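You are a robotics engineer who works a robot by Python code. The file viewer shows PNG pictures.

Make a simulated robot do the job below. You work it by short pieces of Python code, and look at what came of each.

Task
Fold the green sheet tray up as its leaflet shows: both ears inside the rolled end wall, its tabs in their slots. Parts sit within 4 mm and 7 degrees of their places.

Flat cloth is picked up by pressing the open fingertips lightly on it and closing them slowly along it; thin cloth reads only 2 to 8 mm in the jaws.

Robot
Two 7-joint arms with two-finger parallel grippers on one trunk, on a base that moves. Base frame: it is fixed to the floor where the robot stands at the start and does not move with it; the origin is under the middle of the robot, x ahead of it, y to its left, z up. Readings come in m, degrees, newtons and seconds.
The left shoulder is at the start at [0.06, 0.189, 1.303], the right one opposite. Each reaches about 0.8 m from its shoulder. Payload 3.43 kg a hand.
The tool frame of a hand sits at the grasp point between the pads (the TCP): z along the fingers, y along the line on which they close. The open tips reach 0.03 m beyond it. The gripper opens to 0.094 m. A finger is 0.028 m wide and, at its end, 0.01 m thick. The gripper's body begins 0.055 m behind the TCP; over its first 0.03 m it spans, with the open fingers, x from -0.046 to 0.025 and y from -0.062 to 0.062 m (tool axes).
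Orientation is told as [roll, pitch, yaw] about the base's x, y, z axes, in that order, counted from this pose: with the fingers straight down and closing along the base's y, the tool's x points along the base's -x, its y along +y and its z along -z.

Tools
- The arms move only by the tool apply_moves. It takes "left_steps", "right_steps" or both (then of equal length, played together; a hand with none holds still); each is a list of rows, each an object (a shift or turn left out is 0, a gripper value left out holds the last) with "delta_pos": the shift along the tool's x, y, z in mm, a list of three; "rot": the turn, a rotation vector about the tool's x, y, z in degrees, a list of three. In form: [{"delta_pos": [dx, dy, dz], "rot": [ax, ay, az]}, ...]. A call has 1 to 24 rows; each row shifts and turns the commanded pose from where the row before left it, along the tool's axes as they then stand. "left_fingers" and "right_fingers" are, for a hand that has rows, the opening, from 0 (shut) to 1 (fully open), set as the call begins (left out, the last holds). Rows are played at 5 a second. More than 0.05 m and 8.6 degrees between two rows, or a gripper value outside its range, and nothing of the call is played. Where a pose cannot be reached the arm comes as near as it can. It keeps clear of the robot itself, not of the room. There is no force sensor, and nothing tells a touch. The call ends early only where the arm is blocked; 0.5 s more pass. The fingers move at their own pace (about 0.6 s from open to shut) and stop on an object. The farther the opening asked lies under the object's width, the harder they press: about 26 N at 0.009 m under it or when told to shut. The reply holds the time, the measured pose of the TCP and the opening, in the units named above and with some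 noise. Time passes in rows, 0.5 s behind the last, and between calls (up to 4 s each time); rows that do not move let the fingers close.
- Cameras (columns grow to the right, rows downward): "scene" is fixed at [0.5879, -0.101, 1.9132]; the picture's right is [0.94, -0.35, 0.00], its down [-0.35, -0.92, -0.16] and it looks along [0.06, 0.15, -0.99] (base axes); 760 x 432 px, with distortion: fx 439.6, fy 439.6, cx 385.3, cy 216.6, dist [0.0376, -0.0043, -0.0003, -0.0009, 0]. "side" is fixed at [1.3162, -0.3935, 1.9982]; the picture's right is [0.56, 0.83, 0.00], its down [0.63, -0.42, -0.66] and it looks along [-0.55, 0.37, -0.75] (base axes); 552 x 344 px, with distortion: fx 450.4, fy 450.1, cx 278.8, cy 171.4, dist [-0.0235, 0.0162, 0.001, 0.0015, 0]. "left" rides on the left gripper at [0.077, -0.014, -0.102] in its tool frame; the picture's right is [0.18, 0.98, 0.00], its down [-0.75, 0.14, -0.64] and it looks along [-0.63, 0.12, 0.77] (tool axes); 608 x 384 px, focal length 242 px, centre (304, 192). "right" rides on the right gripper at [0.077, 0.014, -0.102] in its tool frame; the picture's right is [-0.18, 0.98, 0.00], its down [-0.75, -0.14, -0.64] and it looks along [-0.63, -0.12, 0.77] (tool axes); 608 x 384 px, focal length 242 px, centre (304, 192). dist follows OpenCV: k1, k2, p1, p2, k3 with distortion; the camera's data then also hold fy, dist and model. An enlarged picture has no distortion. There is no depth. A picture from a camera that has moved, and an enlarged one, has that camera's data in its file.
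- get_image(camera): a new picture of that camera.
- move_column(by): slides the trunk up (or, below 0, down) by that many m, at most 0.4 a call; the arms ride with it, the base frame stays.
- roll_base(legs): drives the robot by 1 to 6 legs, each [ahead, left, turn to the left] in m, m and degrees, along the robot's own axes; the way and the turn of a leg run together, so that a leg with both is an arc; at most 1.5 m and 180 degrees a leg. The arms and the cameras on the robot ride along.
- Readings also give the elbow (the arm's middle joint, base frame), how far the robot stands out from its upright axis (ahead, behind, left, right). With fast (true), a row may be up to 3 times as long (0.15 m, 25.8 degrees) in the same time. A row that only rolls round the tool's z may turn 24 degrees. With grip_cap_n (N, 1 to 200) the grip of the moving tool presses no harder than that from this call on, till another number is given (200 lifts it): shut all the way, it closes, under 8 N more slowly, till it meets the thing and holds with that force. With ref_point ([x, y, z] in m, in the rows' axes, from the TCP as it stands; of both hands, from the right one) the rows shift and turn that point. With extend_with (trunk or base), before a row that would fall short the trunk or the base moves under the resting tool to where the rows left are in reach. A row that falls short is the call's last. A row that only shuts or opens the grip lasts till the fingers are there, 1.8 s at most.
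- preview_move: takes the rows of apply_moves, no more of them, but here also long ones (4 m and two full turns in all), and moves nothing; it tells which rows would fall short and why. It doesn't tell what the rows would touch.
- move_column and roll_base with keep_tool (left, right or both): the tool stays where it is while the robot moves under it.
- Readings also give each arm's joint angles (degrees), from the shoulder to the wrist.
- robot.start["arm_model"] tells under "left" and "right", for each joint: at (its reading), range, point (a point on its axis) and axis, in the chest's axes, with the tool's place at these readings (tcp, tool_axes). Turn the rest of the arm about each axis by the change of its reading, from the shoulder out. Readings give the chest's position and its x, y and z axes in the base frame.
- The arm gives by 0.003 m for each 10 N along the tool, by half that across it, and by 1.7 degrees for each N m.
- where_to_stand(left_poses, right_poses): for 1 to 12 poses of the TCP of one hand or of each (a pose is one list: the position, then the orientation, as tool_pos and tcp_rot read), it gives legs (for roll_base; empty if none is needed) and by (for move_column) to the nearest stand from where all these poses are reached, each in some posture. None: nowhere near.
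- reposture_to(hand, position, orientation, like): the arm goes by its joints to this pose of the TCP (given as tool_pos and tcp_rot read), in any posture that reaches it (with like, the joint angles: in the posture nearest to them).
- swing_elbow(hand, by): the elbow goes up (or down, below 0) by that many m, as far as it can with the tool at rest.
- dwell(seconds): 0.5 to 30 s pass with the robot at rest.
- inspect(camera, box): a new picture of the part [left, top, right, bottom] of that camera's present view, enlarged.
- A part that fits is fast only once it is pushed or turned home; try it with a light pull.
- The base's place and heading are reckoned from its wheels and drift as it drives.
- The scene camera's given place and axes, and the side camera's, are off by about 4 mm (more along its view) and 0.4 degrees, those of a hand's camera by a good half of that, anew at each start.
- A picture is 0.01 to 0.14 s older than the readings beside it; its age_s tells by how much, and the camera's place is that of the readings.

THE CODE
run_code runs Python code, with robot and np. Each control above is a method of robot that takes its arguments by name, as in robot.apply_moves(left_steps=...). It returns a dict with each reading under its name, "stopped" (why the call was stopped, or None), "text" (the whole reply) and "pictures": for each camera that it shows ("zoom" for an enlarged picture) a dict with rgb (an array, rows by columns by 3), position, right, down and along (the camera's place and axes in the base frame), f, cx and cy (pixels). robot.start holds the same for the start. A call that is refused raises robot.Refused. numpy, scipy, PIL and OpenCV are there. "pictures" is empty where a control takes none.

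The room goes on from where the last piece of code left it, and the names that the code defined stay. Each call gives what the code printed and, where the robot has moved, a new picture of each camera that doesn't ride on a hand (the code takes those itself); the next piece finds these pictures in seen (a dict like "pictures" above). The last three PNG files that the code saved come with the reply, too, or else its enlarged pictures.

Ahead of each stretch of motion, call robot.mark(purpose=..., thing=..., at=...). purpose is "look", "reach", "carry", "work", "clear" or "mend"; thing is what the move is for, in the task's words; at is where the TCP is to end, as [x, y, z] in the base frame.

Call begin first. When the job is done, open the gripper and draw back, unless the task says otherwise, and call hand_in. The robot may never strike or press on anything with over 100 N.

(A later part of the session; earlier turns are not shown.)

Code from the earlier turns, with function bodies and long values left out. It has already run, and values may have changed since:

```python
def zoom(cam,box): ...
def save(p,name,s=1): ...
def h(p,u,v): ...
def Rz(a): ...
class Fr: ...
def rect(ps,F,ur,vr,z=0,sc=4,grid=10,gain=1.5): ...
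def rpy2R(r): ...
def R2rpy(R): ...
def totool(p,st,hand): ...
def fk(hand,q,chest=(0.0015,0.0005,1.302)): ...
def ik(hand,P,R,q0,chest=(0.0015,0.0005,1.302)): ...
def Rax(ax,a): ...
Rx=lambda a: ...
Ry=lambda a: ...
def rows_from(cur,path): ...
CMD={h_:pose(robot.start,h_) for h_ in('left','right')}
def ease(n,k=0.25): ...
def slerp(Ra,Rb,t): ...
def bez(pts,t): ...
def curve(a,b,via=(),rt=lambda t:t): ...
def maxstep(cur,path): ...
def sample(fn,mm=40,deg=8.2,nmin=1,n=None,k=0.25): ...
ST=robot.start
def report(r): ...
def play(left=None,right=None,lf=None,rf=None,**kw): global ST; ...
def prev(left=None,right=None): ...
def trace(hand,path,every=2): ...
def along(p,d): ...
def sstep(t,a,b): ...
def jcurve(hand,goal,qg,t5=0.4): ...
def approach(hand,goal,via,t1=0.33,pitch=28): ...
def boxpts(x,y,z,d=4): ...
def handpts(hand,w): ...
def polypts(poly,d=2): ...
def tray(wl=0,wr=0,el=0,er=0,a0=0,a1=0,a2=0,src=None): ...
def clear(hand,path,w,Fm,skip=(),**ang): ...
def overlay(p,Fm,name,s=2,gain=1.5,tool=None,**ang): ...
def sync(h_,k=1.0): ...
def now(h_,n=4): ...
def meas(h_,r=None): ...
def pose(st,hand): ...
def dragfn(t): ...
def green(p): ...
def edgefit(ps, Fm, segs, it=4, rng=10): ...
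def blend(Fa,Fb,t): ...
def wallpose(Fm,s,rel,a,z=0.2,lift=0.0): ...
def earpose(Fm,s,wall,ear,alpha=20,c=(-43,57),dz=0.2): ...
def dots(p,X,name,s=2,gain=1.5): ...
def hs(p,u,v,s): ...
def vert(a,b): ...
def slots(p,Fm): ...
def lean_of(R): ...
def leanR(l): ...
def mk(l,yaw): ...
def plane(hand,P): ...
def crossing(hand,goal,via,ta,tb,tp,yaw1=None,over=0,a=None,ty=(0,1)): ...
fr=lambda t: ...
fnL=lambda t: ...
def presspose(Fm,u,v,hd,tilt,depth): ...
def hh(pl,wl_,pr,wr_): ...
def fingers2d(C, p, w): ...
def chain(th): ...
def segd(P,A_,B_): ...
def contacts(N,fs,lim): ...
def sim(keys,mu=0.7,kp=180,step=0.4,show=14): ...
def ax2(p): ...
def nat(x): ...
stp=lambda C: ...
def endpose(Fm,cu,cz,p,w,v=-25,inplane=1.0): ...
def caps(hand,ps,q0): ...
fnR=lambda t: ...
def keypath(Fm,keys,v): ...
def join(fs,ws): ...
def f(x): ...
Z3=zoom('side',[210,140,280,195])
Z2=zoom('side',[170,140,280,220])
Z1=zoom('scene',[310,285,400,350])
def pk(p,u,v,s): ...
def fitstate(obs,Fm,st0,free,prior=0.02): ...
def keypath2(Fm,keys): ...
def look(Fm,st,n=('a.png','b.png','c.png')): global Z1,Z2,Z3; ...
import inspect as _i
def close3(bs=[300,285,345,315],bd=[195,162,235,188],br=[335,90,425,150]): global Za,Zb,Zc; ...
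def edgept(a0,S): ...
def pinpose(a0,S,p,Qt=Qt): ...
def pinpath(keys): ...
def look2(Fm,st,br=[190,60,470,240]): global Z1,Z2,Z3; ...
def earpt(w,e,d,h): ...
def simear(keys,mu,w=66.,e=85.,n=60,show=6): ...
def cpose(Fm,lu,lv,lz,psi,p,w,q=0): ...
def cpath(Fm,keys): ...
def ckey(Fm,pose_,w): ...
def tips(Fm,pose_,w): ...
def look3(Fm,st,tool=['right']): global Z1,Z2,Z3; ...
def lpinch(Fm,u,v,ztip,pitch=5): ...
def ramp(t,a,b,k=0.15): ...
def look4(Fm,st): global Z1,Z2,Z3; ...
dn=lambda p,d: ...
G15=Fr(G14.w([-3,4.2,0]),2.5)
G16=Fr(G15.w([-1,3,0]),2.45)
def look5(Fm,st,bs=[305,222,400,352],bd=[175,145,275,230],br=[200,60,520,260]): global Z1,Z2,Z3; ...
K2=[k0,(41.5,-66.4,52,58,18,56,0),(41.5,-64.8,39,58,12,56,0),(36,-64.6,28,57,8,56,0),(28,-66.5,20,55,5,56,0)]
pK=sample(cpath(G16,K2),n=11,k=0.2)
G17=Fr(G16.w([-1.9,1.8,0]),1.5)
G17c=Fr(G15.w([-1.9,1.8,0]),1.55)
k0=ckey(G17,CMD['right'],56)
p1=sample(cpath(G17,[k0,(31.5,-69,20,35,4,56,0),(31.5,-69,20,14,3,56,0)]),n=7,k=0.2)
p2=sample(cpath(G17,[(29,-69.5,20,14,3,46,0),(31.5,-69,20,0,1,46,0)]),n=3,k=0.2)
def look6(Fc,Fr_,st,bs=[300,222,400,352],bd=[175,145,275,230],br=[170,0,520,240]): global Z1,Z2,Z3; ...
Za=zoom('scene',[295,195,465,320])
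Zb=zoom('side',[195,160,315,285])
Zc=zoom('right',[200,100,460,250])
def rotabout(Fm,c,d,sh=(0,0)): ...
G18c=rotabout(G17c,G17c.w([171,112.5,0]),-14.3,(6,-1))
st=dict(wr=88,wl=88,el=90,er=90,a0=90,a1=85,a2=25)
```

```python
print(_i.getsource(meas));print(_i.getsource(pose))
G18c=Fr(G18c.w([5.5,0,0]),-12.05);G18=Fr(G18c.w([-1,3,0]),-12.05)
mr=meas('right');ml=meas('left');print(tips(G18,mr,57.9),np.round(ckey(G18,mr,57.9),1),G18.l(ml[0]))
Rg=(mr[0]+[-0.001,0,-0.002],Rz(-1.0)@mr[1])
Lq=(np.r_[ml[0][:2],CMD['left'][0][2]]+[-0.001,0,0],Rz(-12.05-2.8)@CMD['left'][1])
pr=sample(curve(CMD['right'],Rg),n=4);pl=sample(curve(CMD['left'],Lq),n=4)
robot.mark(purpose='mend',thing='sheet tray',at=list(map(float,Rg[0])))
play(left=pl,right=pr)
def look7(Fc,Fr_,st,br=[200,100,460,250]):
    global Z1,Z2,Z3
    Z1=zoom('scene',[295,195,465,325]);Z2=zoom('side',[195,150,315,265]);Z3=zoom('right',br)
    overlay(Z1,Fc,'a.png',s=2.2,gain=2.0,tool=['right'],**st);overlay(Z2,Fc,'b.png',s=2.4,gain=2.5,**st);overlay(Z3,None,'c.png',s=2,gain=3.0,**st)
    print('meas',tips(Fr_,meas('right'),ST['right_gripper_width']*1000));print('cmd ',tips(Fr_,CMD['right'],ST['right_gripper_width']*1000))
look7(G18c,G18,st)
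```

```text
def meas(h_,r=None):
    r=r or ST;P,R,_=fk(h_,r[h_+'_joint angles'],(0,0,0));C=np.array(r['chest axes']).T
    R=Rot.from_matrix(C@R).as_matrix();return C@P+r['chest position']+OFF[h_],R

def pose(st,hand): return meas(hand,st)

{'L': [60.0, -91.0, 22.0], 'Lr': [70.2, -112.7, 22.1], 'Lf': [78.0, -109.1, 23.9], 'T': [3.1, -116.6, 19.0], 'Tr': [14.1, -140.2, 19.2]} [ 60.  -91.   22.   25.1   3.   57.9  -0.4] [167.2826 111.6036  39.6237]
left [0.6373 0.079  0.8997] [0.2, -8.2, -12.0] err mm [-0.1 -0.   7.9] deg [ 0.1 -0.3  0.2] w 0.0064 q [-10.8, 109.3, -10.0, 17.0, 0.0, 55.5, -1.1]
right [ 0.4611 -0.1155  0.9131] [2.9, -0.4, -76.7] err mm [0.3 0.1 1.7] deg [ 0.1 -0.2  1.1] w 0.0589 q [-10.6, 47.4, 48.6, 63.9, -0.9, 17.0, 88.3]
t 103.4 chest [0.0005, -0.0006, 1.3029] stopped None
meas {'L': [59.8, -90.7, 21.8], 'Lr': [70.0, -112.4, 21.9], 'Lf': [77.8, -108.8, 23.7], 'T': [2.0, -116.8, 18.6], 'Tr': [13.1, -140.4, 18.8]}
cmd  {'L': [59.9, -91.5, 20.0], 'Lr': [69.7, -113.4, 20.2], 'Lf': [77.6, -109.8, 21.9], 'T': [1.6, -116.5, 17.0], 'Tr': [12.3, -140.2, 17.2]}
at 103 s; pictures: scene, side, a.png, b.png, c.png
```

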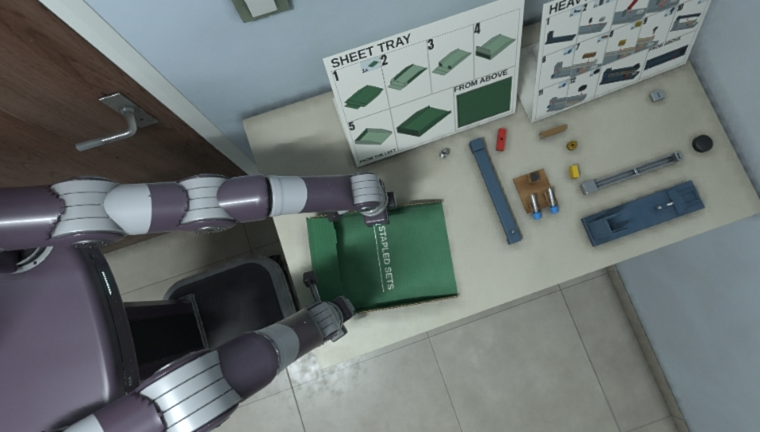

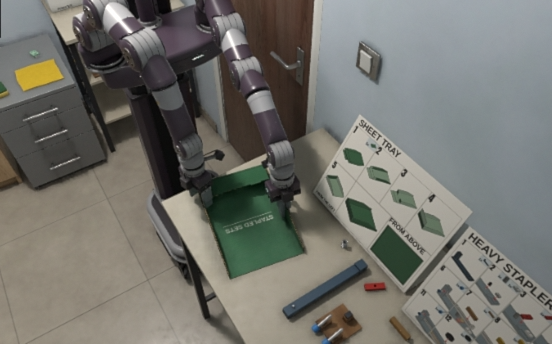

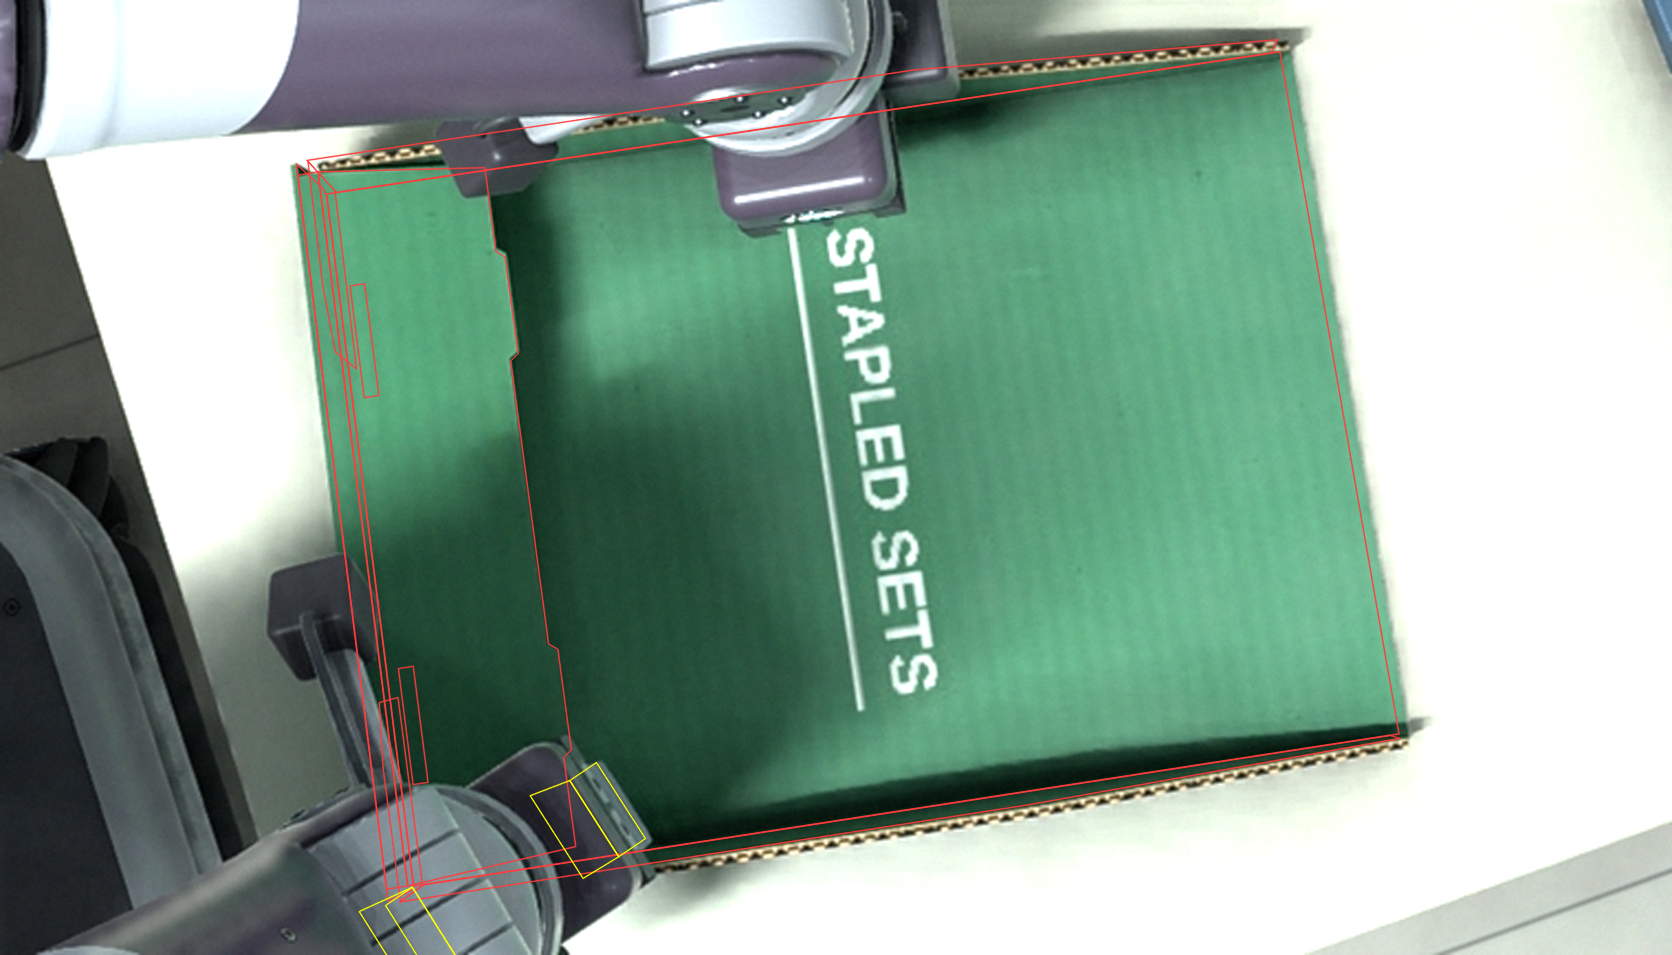

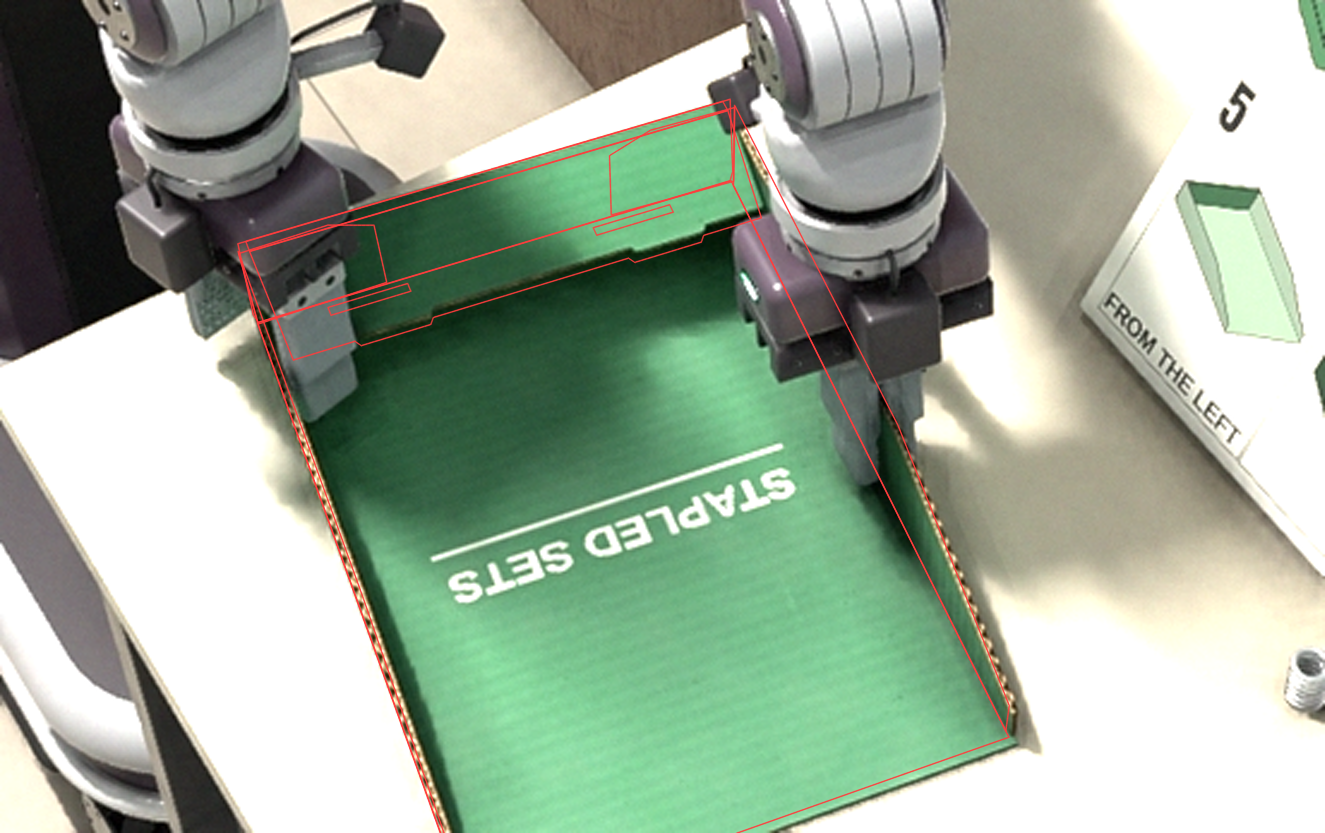

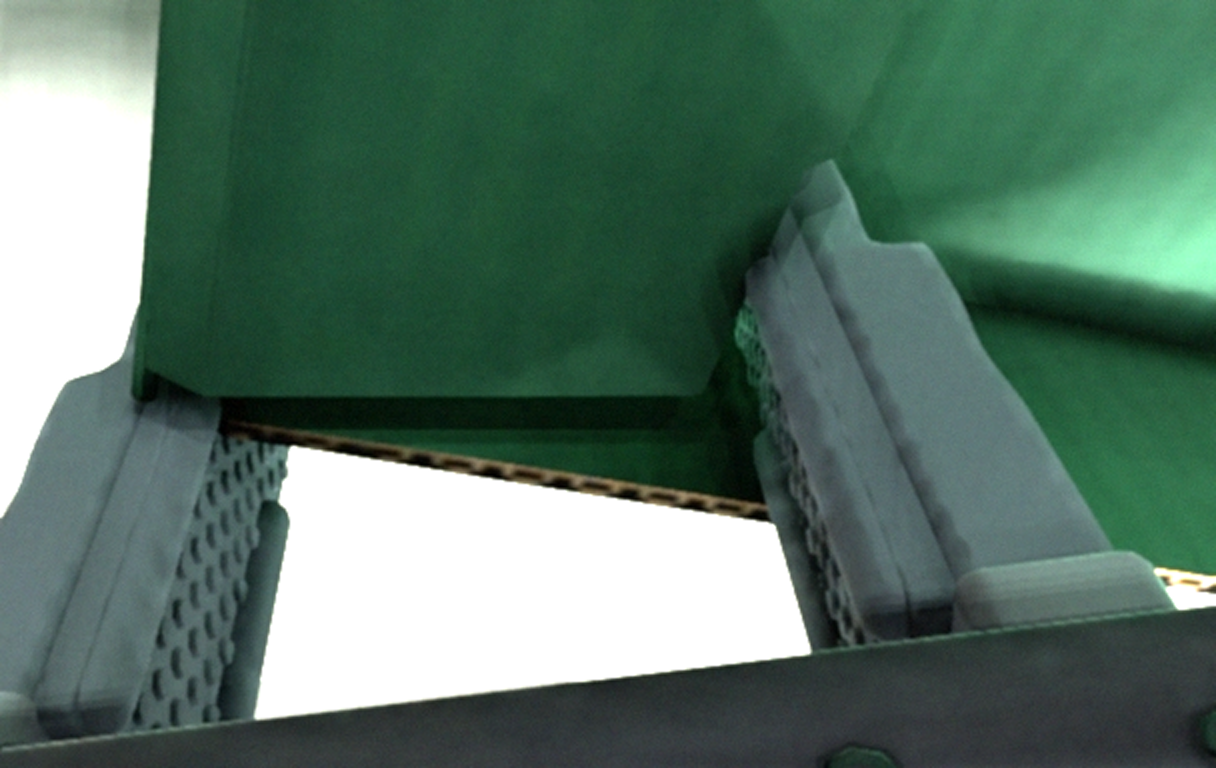

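```python
G19c=Fr(G18c.w([3,-0.5,0]),-12.2);G19=Fr(G19c.w([-1,3,0]),-12.2)
st=dict(wr=85,wl=88,el=90,er=90,a0=87.5,a1=75,a2=34)
Lh=cpose(G19,45,76,66,0,4,54,0);Ld=cpose(G19,45,76,36,0,3,54,0)
l0=CMD['left'];la,ya=lean_of(l0[1]);lb,yb=lean_of(Lh[1]);print(la,ya,lb,yb,Lh[0])
ctrl=[l0[0],l0[0]+[-0.006,0.001,0.075],l0[0]+[-0.03,0.004,0.115],Lh[0]+[0.015,0.012,0.045],Lh[0]]
N=16;ts=np.linspace(0,1,N+1)[1:]
pL=[(bez(ctrl,ramp(t,0,1)),mk(la+(lb-la)*ramp(t,0.1,0.9),ya+(yb-ya)*ramp(t,0.22,1.0,0.1))) for t in ts]
print(maxstep(l0,pL));clear('left',pL[1:],56,G19,skip=('base',),**st);trace('left',pL+[Ld],every=4)
mr=meas('right');print([hh(p,58,mr,62) for p in pL[8:]+[Ld,cpose(G19,10,76,6,0,-6,16,0)]])
print([(tuple(np.round(G19.l(p[0])-[0,0,31]).astype(int).tolist()),round(lean_of(p[1])[1])) for p in pL])
prev(left=[l0]+pL+[Ld])
```

```text
[-7.8237  1.6701] -12.050000000000004 [-3.9097  0.8453] -102.2 [0.4811 0.0634 0.9569]
(np.float64(18.711875316010822), np.float64(8.032275604525866))
left {'f+/wallL': (24.3, 2), 'f+/table': (18.9, 0), 'f-/wallL': (28.9, 0), 'f-/table': (18.9, 0), 'f-/earL': (18.4, 14), 'f-/outer': (13.2, 14), 'f-/strip': (13.2, 14), 'f-/flap': (17.2, 13), 'f+/flap': (21.6, 14)}
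left 0 [-11. 110. -12.  19.   0.  55.  -2.] 1.1 0.1 tcp [0.637 0.079 0.896] wr [0.608 0.085 1.1  ] el [0.356 0.133 1.193]
left 4 [-11.  75.  17.  37.   0.  44.  -8.] 0.0 0.0 tcp [0.618 0.08  0.959] wr [0.593 0.085 1.162] el [0.364 0.129 1.304]
left 8 [-12.  61.  16.  65.  -0.  33. -39.] 0.0 0.0 tcp [0.563 0.078 0.989] wr [0.543 0.082 1.193] el [0.353 0.124 1.384]
left 12 [-15.  56.  16.  83.  -1.  21. -67.] 0.0 0.0 tcp [0.498 0.069 0.976] wr [0.483 0.072 1.181] el [0.341 0.111 1.411]
left 16 [-17.  63.  15.  82.  -1.  17. -85.] 0.0 0.0 tcp [0.482 0.063 0.927] wr [0.471 0.065 1.132] el [0.351 0.101 1.374]
[70, 53, 39, 38, 29, 24, 23, 22, 22, 22]
[((163, 112, 4), -12), ((161, 112, 17), -12), ((157, 112, 35), -12), ((152, 111, 52), -13), ((144, 109, 66), -19), ((133, 107, 77), -27), ((121, 104, 86), -35), ((107, 100, 93), -43), ((91, 95, 96), -51), ((74, 90, 97), -59), ((58, 85, 95), -67), ((42, 79, 91), -75), ((28, 73, 84), -83), ((19, 68, 74), -91), ((14, 65, 67), -99), ((14, 64, 64), -102)]
every row is in reach
at 103 s; pictures: scene, side
```

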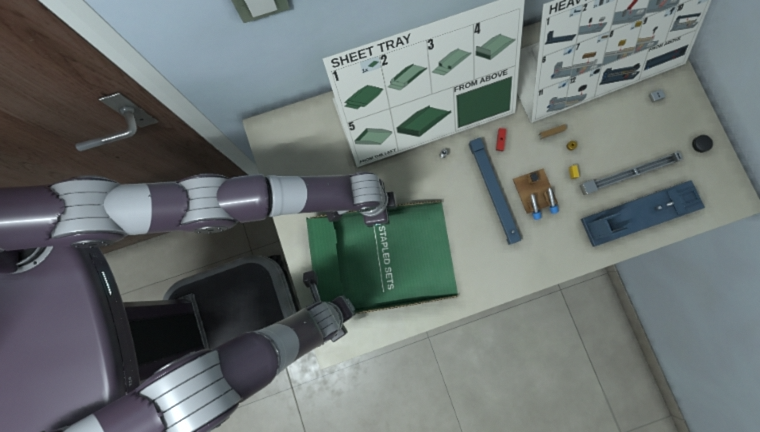

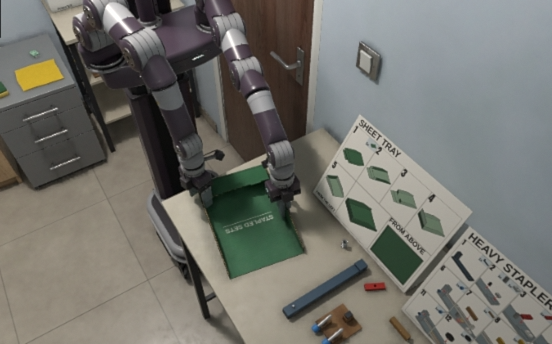

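```python
Lh=cpose(G19,45,79,67,0,4,54,0);lb,yb=lean_of(Lh[1])
l1=(l0[0]+[0,0,0.007],l0[1])
ctrl=[l1[0],l1[0]+[-0.006,0.001,0.075],l1[0]+[-0.03,0.004,0.105],Lh[0]+[0.015,0.012,0.04],Lh[0]]
pL=[(bez(ctrl,ramp(t,0,1)),mk(la+(lb-la)*ramp(t,0.1,0.9),ya+(yb-ya)*ramp(t,0.22,1.0,0.1))) for t in ts]
robot.mark(purpose='reach',thing='rolled end wall',at=list(map(float,Lh[0])))
play(left=[l1]);play(left=pL,lf=54)
def look8(Fc,Fr_,st,bl=[130,0,480,260]):
    global Z1,Z2,Z3
    Z1=zoom('scene',[295,195,465,325]);Z2=zoom('side',[200,150,300,235]);Z3=zoom('left',bl)
    overlay(Z1,Fc,'a.png',s=2.0,gain=2.0,**st);overlay(Z2,Fc,'b.png',s=2.2,gain=2.5,**st);overlay(Z3,Fr_,'c.png',s=2,gain=2.2,tool=['left'],**st)
    print('meas',tips(Fr_,meas('left'),ST['left_gripper_width']*1000));print('cmd ',tips(Fr_,CMD['left'],ST['left_gripper_width']*1000))
look8(G19c,G19,st)
```

```text
left [0.6393 0.0799 0.8996] [0.1, -8.2, -12.1] err mm [2.  0.9 0.7] deg [ 0.1 -0.3 -0. ] w 0.0064 q [-10.8, 108.2, -8.7, 17.6, 0.0, 54.6, -1.3]
right [ 0.4613 -0.1143  0.9121] [3.1, -0.5, -77.0] err mm [0.5 1.3 0.7] deg [ 0.  -0.2  1. ] w 0.0584 q [-10.7, 47.5, 48.9, 64.0, -1.0, 16.4, 88.6]
t 104.0 chest [0.0033, 0.0005, 1.3049] stopped None
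left [0.4821 0.0668 0.957 ] [3.9, 0.0, -102.2] err mm [ 0.4  0.5 -0.9] deg [0.1 0.1 0.1] w 0.054 q [-16.5, 53.3, 24.8, 79.7, -1.1, 18.3, -84.6]
right [ 0.4622 -0.1142  0.9126] [3.3, -0.3, -77.8] err mm [1.3 1.5 1.2] deg [ 0.1 -0.4  0.3] w 0.0573 q [-10.7, 47.5, 48.9, 63.9, -1.0, 16.3, 89.3]
t 108.0 chest [0.0029, 0.0004, 1.305] stopped None
meas {'L': [45.2, 79.6, 66.0], 'Lr': [45.3, 55.6, 66.0], 'Lf': [53.8, 55.6, 67.9], 'T': [-13.3, 80.6, 62.4], 'Tr': [-13.2, 54.6, 62.3]}
cmd  {'L': [45.0, 79.0, 67.0], 'Lr': [45.0, 55.0, 67.0], 'Lf': [53.6, 55.0, 68.9], 'T': [-13.5, 80.0, 63.2], 'Tr': [-13.5, 54.0, 63.2]}
at 108 s; pictures: scene, side, a.png, b.png, c.png
```

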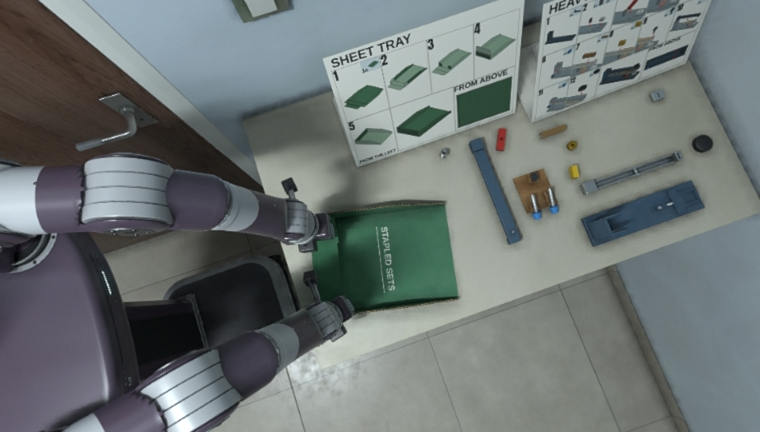

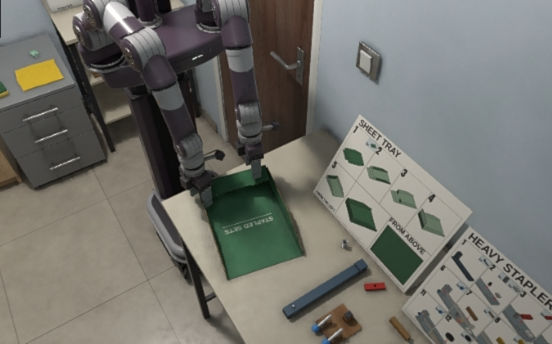

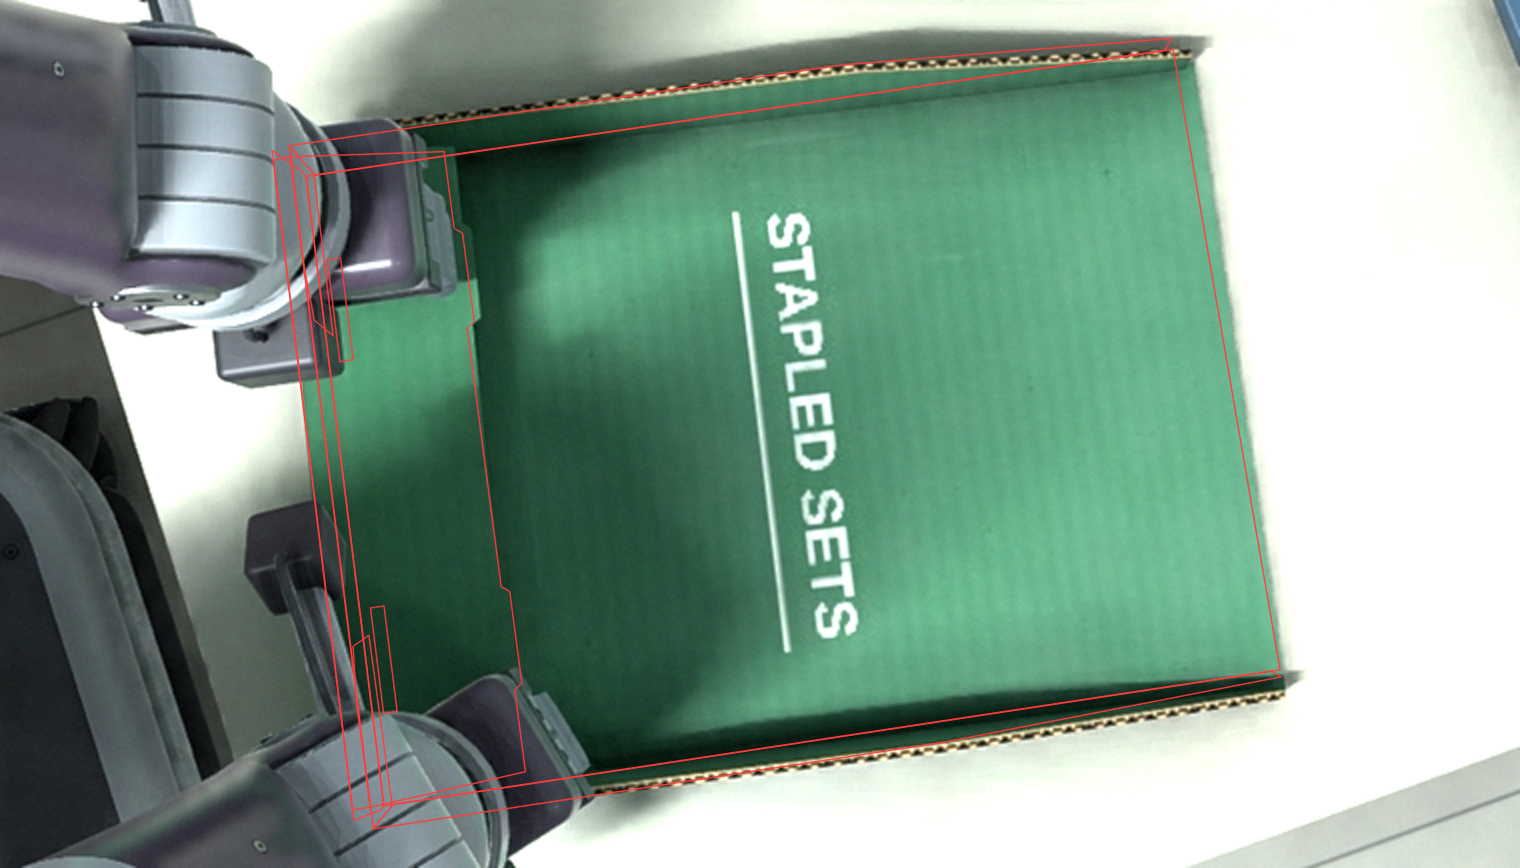

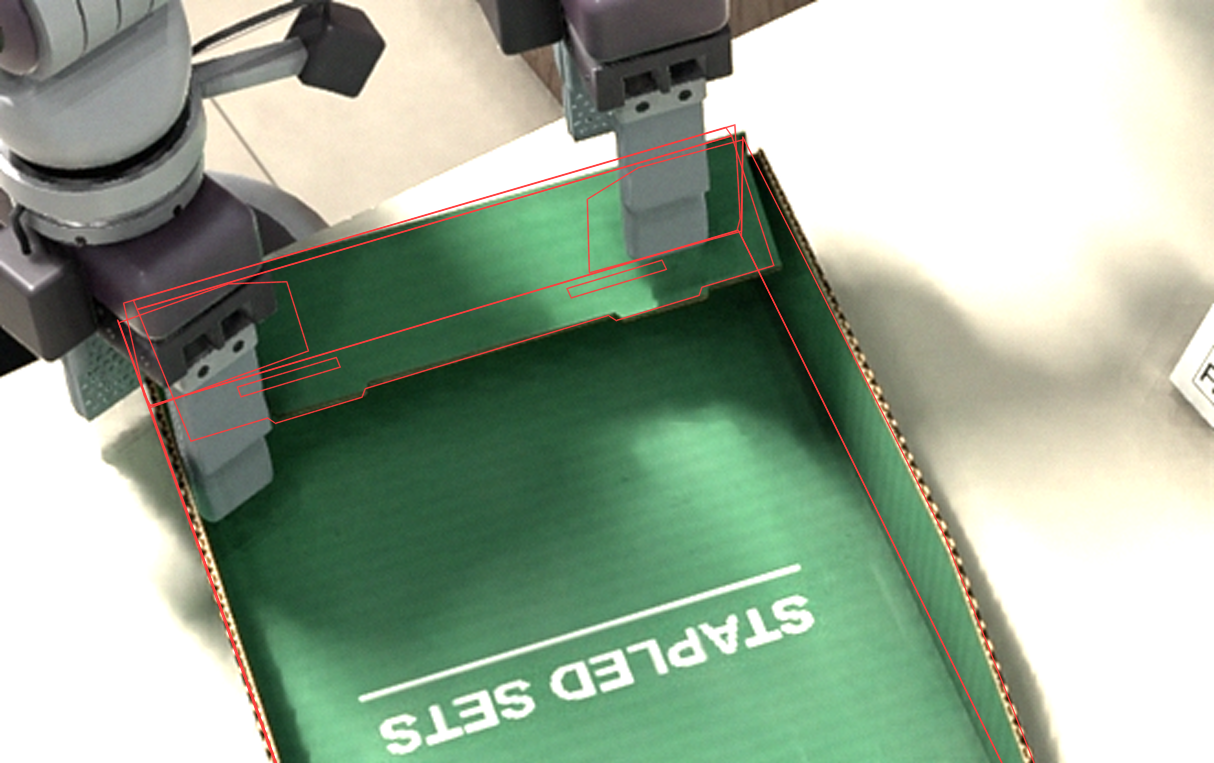

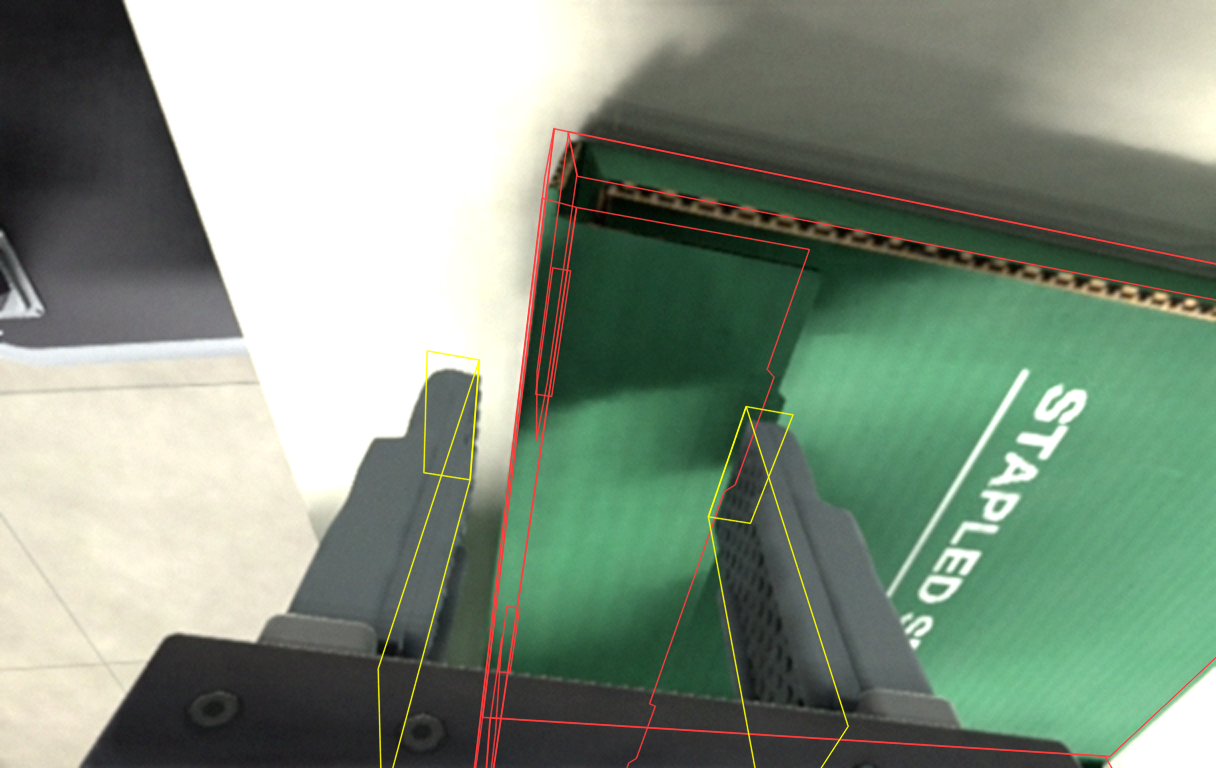

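```python
G20=Fr(G19.w([3.5,1.2,0]),-13.5);G20c=Fr(G19c.w([3.5,1.2,0]),-13.5)
k0=ckey(G20,CMD['left'],54);print(np.round(k0,1))
pl=sample(cpath(G20,[k0,(41,78,52,0,3.5,54,0),(41,78,41,0,3,54,0)]),n=4)
robot.mark(purpose='work',thing='end wall flap',at=list(map(float,pl[-1][0])))
play(left=pl)
r0=CMD['right'];Rw=(r0[0]+[-0.015,-0.03,0.085],Rz(10)@r0[1])
pr=[(r0[0]+[0,0,0.002],Rz(4)@r0[1]),(r0[0]+[0,0,0.008],Rz(8)@r0[1]),(r0[0]+[0,0,0.024],Rz(10)@r0[1]),(r0[0]+[0,-0.001,0.046],Rz(10)@r0[1]),(r0[0]+[-0.005,-0.012,0.068],Rw[1]),(r0[0]+[-0.012,-0.025,0.081],Rw[1]),Rw]
pl=sample(cpath(G20,[(41,78,41,0,3,54,0),(41,78,33,0,3,54,0)]),n=4)
robot.mark(purpose='clear',thing='sheet tray',at=list(map(float,Rw[0])))
play(left=[CMD['left']]*2+pl,right=pr,rf=72)
st=dict(wr=88,wl=88,el=90,er=90,a0=90,a1=85,a2=35)
look8(G20c,G20,st)
```

```text
[39.7 78.7 67.   1.3  4.  54.   0. ]
left [0.482  0.0678 0.9397] [4.0, 0.0, -103.6] err mm [-1.1  1.9  7.3] deg [-0.2 -1.  -0.2] w 0.0535 q [-16.4, 56.9, 24.6, 76.9, -0.7, 17.7, -86.7]
right [ 0.4612 -0.1127  0.9133] [3.1, -0.6, -77.4] err mm [0.4 2.9 1.9] deg [-0.1 -0.2  0.6] w 0.0567 q [-10.7, 48.2, 48.4, 63.3, -1.4, 17.0, 89.4]
t 109.1 chest [-0.0007, 0.0019, 1.306] stopped None
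left [0.4829 0.0656 0.924 ] [3.2, 0.1, -103.7] err mm [-0.2 -0.3 -0.4] deg [ 0.  -0.2 -0.3] w 0.0543 q [-16.4, 59.4, 24.4, 75.0, -0.7, 18.0, -86.7]
right [ 0.4447 -0.1459  0.9964] [3.0, -0.2, -67.7] err mm [-1.1 -0.3 -0. ] deg [ 0.2 -0.2  0.2] w 0.0717 q [-6.2, 29.0, 50.7, 77.9, 1.8, 19.2, 72.3]
t 110.9 chest [0.0021, -0.0007, 1.3049] stopped None
meas {'L': [41.1, 77.6, 32.7], 'Lr': [41.0, 53.6, 32.7], 'Lf': [49.6, 53.5, 34.5], 'T': [-17.7, 78.8, 29.8], 'Tr': [-17.8, 52.8, 29.7]}
cmd  {'L': [41.1, 78.0, 33.0], 'Lr': [41.1, 54.0, 33.0], 'Lf': [49.8, 54.0, 34.8], 'T': [-17.7, 79.0, 30.2], 'Tr': [-17.7, 53.0, 30.2]}
at 111 s; pictures: scene, side, a.png, b.png, c.png
```

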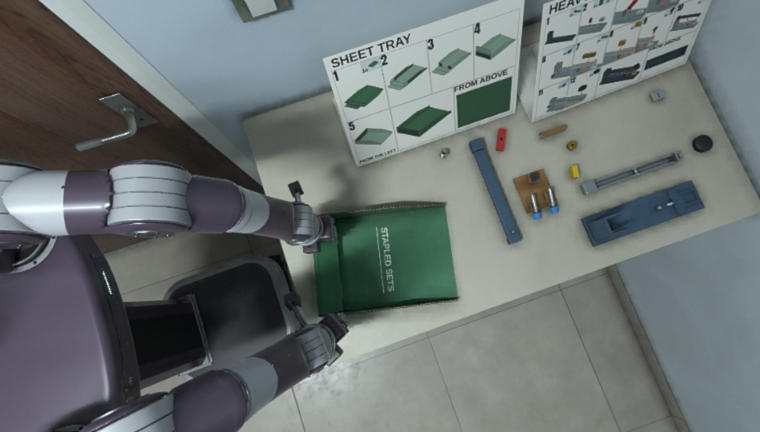

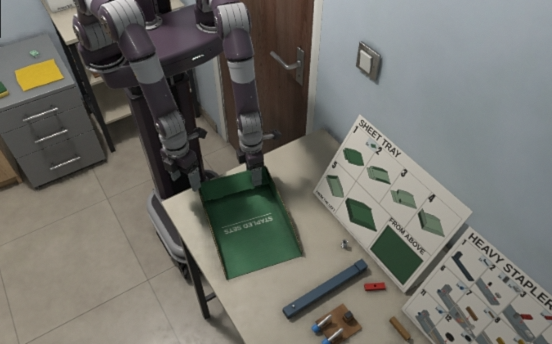

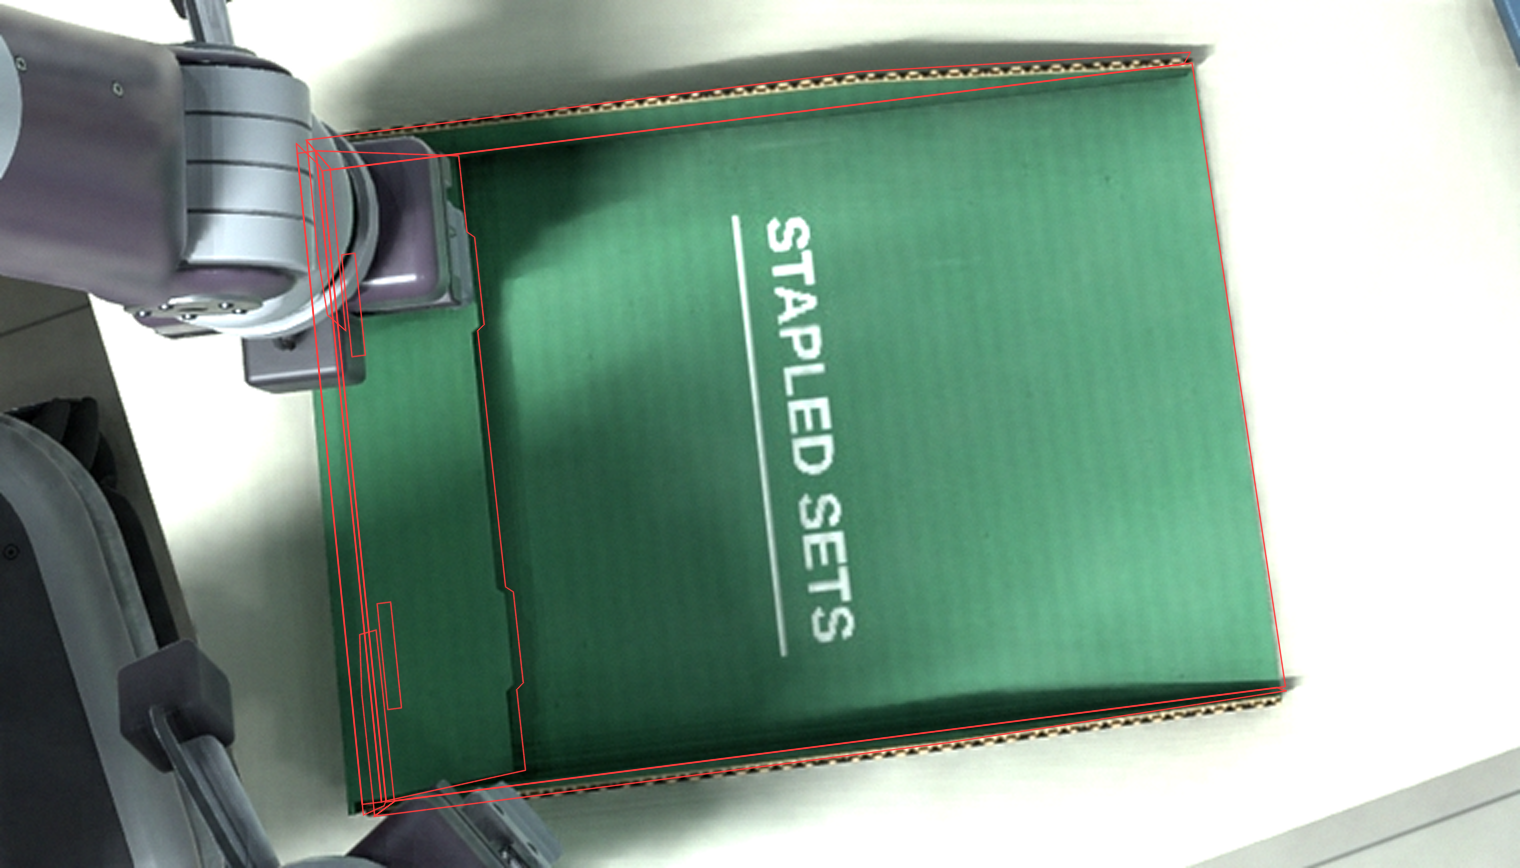

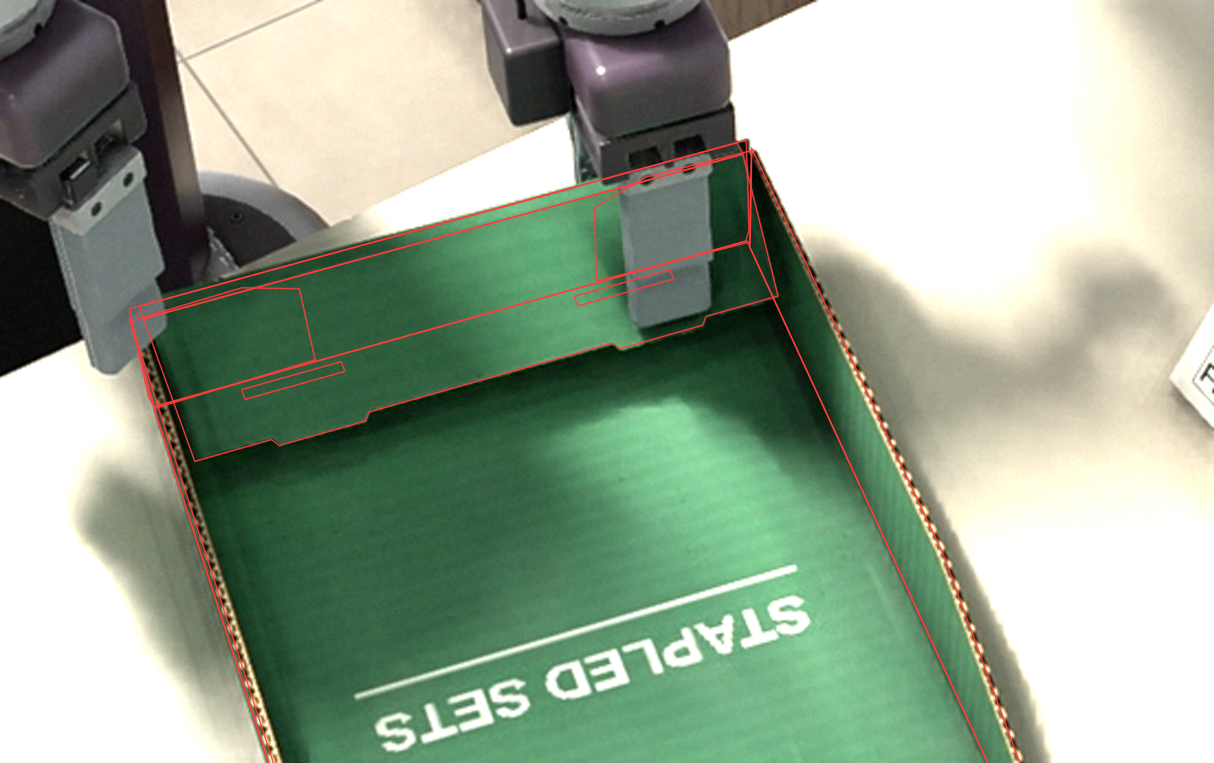

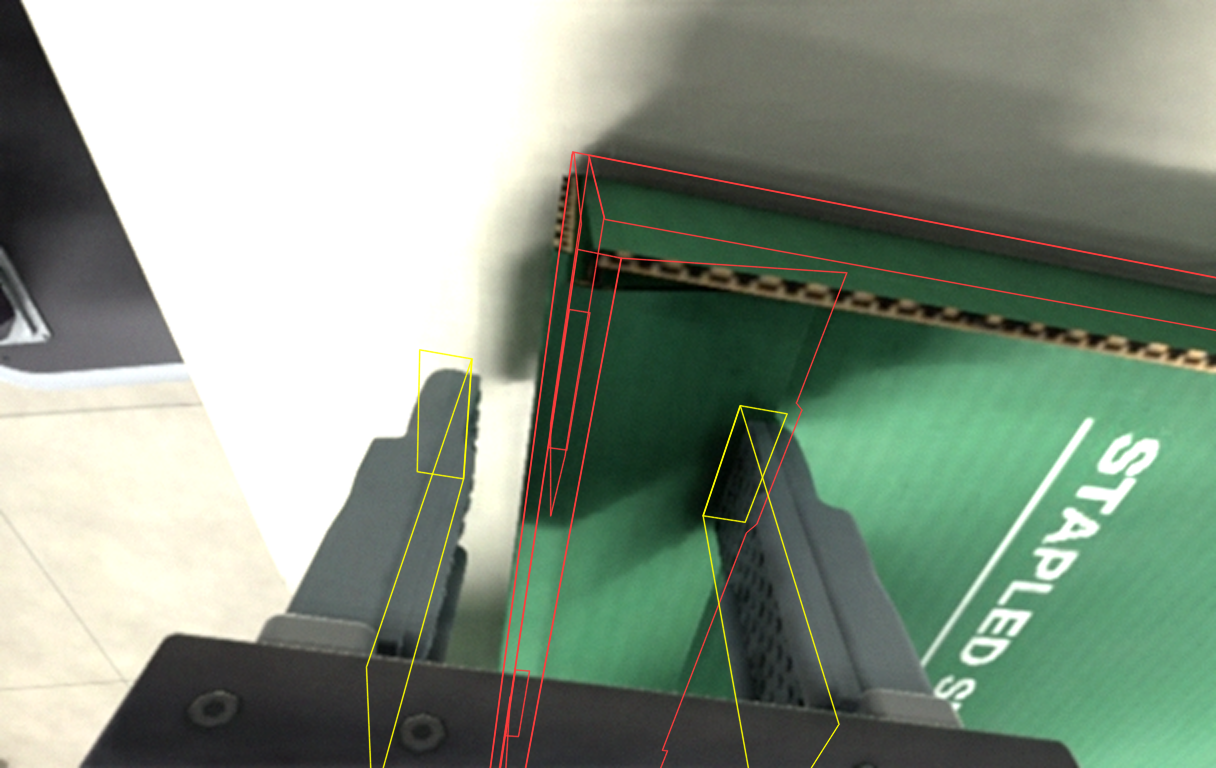

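```python
k0=ckey(G20,CMD['left'],36);print(np.round(k0,1))
p2=sample(cpath(G20,[k0,(32,78,19,0,0,36,0)]),n=3)
k1=ckey(G20,p2[-1],23);p3=sample(cpath(G20,[k1,(19.5,78,10,0,-3.5,23,0)]),n=3)
k2=ckey(G20,p3[-1],16.4);p4=sample(cpath(G20,[k2,(9.5,78,5.5,0,-6,16.4,0)]),n=3)
prev(left=p2+p3+p4)
robot.mark(purpose='work',thing='end wall flap',at=list(map(float,p4[-1][0])))
play(left=p2,lf=36);play(left=p3,lf=23);play(left=p4+[p4[-1]],lf=0)
st=dict(wr=89,wl=89,el=90,er=90,a0=90,a1=90,a2=90)
def look9(Fc,Fr_,st,bl=[130,0,480,260],ov=True):
    global Z1,Z2,Z3
    Z1=zoom('scene',[300,200,400,320]);Z2=zoom('side',[200,155,290,225]);Z3=zoom('left',bl)
    overlay(Z1,Fc if ov else None,'a.png',s=2.4,gain=2.2,**st);overlay(Z2,None,'b.png',s=2.2,gain=2.8,**st);overlay(Z3,None,'c.png',s=2,gain=2.6,**st)
    print('meas',tips(Fr_,meas('left'),ST['left_gripper_width']*1000));print('cmd ',tips(Fr_,CMD['left'],ST['left_gripper_width']*1000))
look9(G20c,G20,st)
```

```text
[32.  78.  32.5 -0.   3.  36.   0. ]
every row is in reach
left [0.4857 0.0659 0.9215] [-0.5, 0.1, -103.7] err mm [0.9 0.3 9.5] deg [ 0.2  0.3 -0.3] w 0.0376 q [-16.2, 63.0, 21.8, 70.9, -0.2, 24.7, -87.4]
right [ 0.444  -0.1454  0.9968] [3.0, -0.3, -67.7] err mm [-1.8  0.2  0.5] deg [ 0.2 -0.2  0.1] w 0.0717 q [-6.2, 29.5, 50.5, 77.5, 1.7, 19.4, 72.5]
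t 111.8 chest [-0.0006, -0.0003, 1.3056] stopped None
left [0.4801 0.0659 0.9207] [-3.4, 0.1, -103.7] err mm [-0.6 -0.6 17. ] deg [ 0.1 -0.1 -0.2] w 0.0265 q [-16.1, 65.0, 20.3, 68.9, 0.2, 29.4, -87.8]
right [ 0.4414 -0.1464  0.9982] [3.2, -0.4, -67.8] err mm [-4.4 -0.7  1.9] deg [ 0.2 -0.3  0.1] w 0.0717 q [-6.2, 29.5, 50.5, 77.5, 1.7, 19.4, 72.5]
t 112.7 chest [-0.0038, -0.0012, 1.3062] stopped None
STOPPED time: 113.6
left_tool_pos: [0.4854, 0.0659, 0.9206]
left_tcp_rot: [-3.4, 0.1, -103.7]
left_gripper_width: 0.0198
left_joint angles: [-16.2, 63.8, 20.8, 69.9, 0.0, 28.7, -87.6]
left_elbow: [0.3505, 0.1023, 1.3566]
right_tool_pos: [0.4458, -0.145, 0.9954]
right_tcp_rot: [3.0, -0.2, -67.8]
right_gripper_width: 0.0717
right_joint angles: [-6.2, 29.2, 50.5, 77.7, 1.7, 19.6, 72.5]
right_elbow: [0.2981, -0.1625, 1.44]
left joints allow a turn about the tool's z of: [80.0, -260.0]
trunk travel left (down, up): [-0.878, 0.112]
robot x, y, heading: [0.002, 0.0011, 0.2]
stands out: [0.546, 0.23, 0.27, 0.261]
chest position: [0.0029, -0.0006, 1.303]
chest axes: [[1.0, -0.0002, -0.0023], [0.0002, 1.0, 0.0004], [0.0023, -0.0004, 1.0]]
stopped in row 3 (left hand): the arm was blocked; the commanded pose is now the measured one
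left [0.4841 0.0663 0.9194] [-3.4, 0.1, -103.7] err mm [ 8.5 -1.4 20. ] deg [-0.5 -2.7 -0.3] w 0.0198 q [-16.2, 63.8, 20.8, 69.9, 0.0, 28.7, -87.6]
right [ 0.446  -0.1459  0.9945] [3.0, -0.2, -67.8] err mm [ 0.2 -0.3 -1.9] deg [0.2 0.  0. ] w 0.0717 q [-6.2, 29.2, 50.5, 77.7, 1.7, 19.6, 72.5]
t 113.6 chest [0.0029, -0.0006, 1.303] stopped stopped in row 3 (left hand): the arm was blocked; the commanded pose is now the measured one
meas {'L': [21.3, 78.6, 25.8], 'Lr': [21.2, 54.6, 25.8], 'Lf': [30.0, 54.5, 26.6], 'T': [-3.0, 79.7, 27.5], 'Tr': [-3.1, 53.7, 27.5]}
cmd  {'L': [11.2, 78.0, 5.3], 'Lr': [11.2, 54.0, 5.3], 'Lf': [20.0, 54.0, 5.7], 'T': [-13.0, 79.0, 8.2], 'Tr': [-13.0, 53.0, 8.2]}
at 114 s; pictures: scene, side, a.png, b.png, c.png
```

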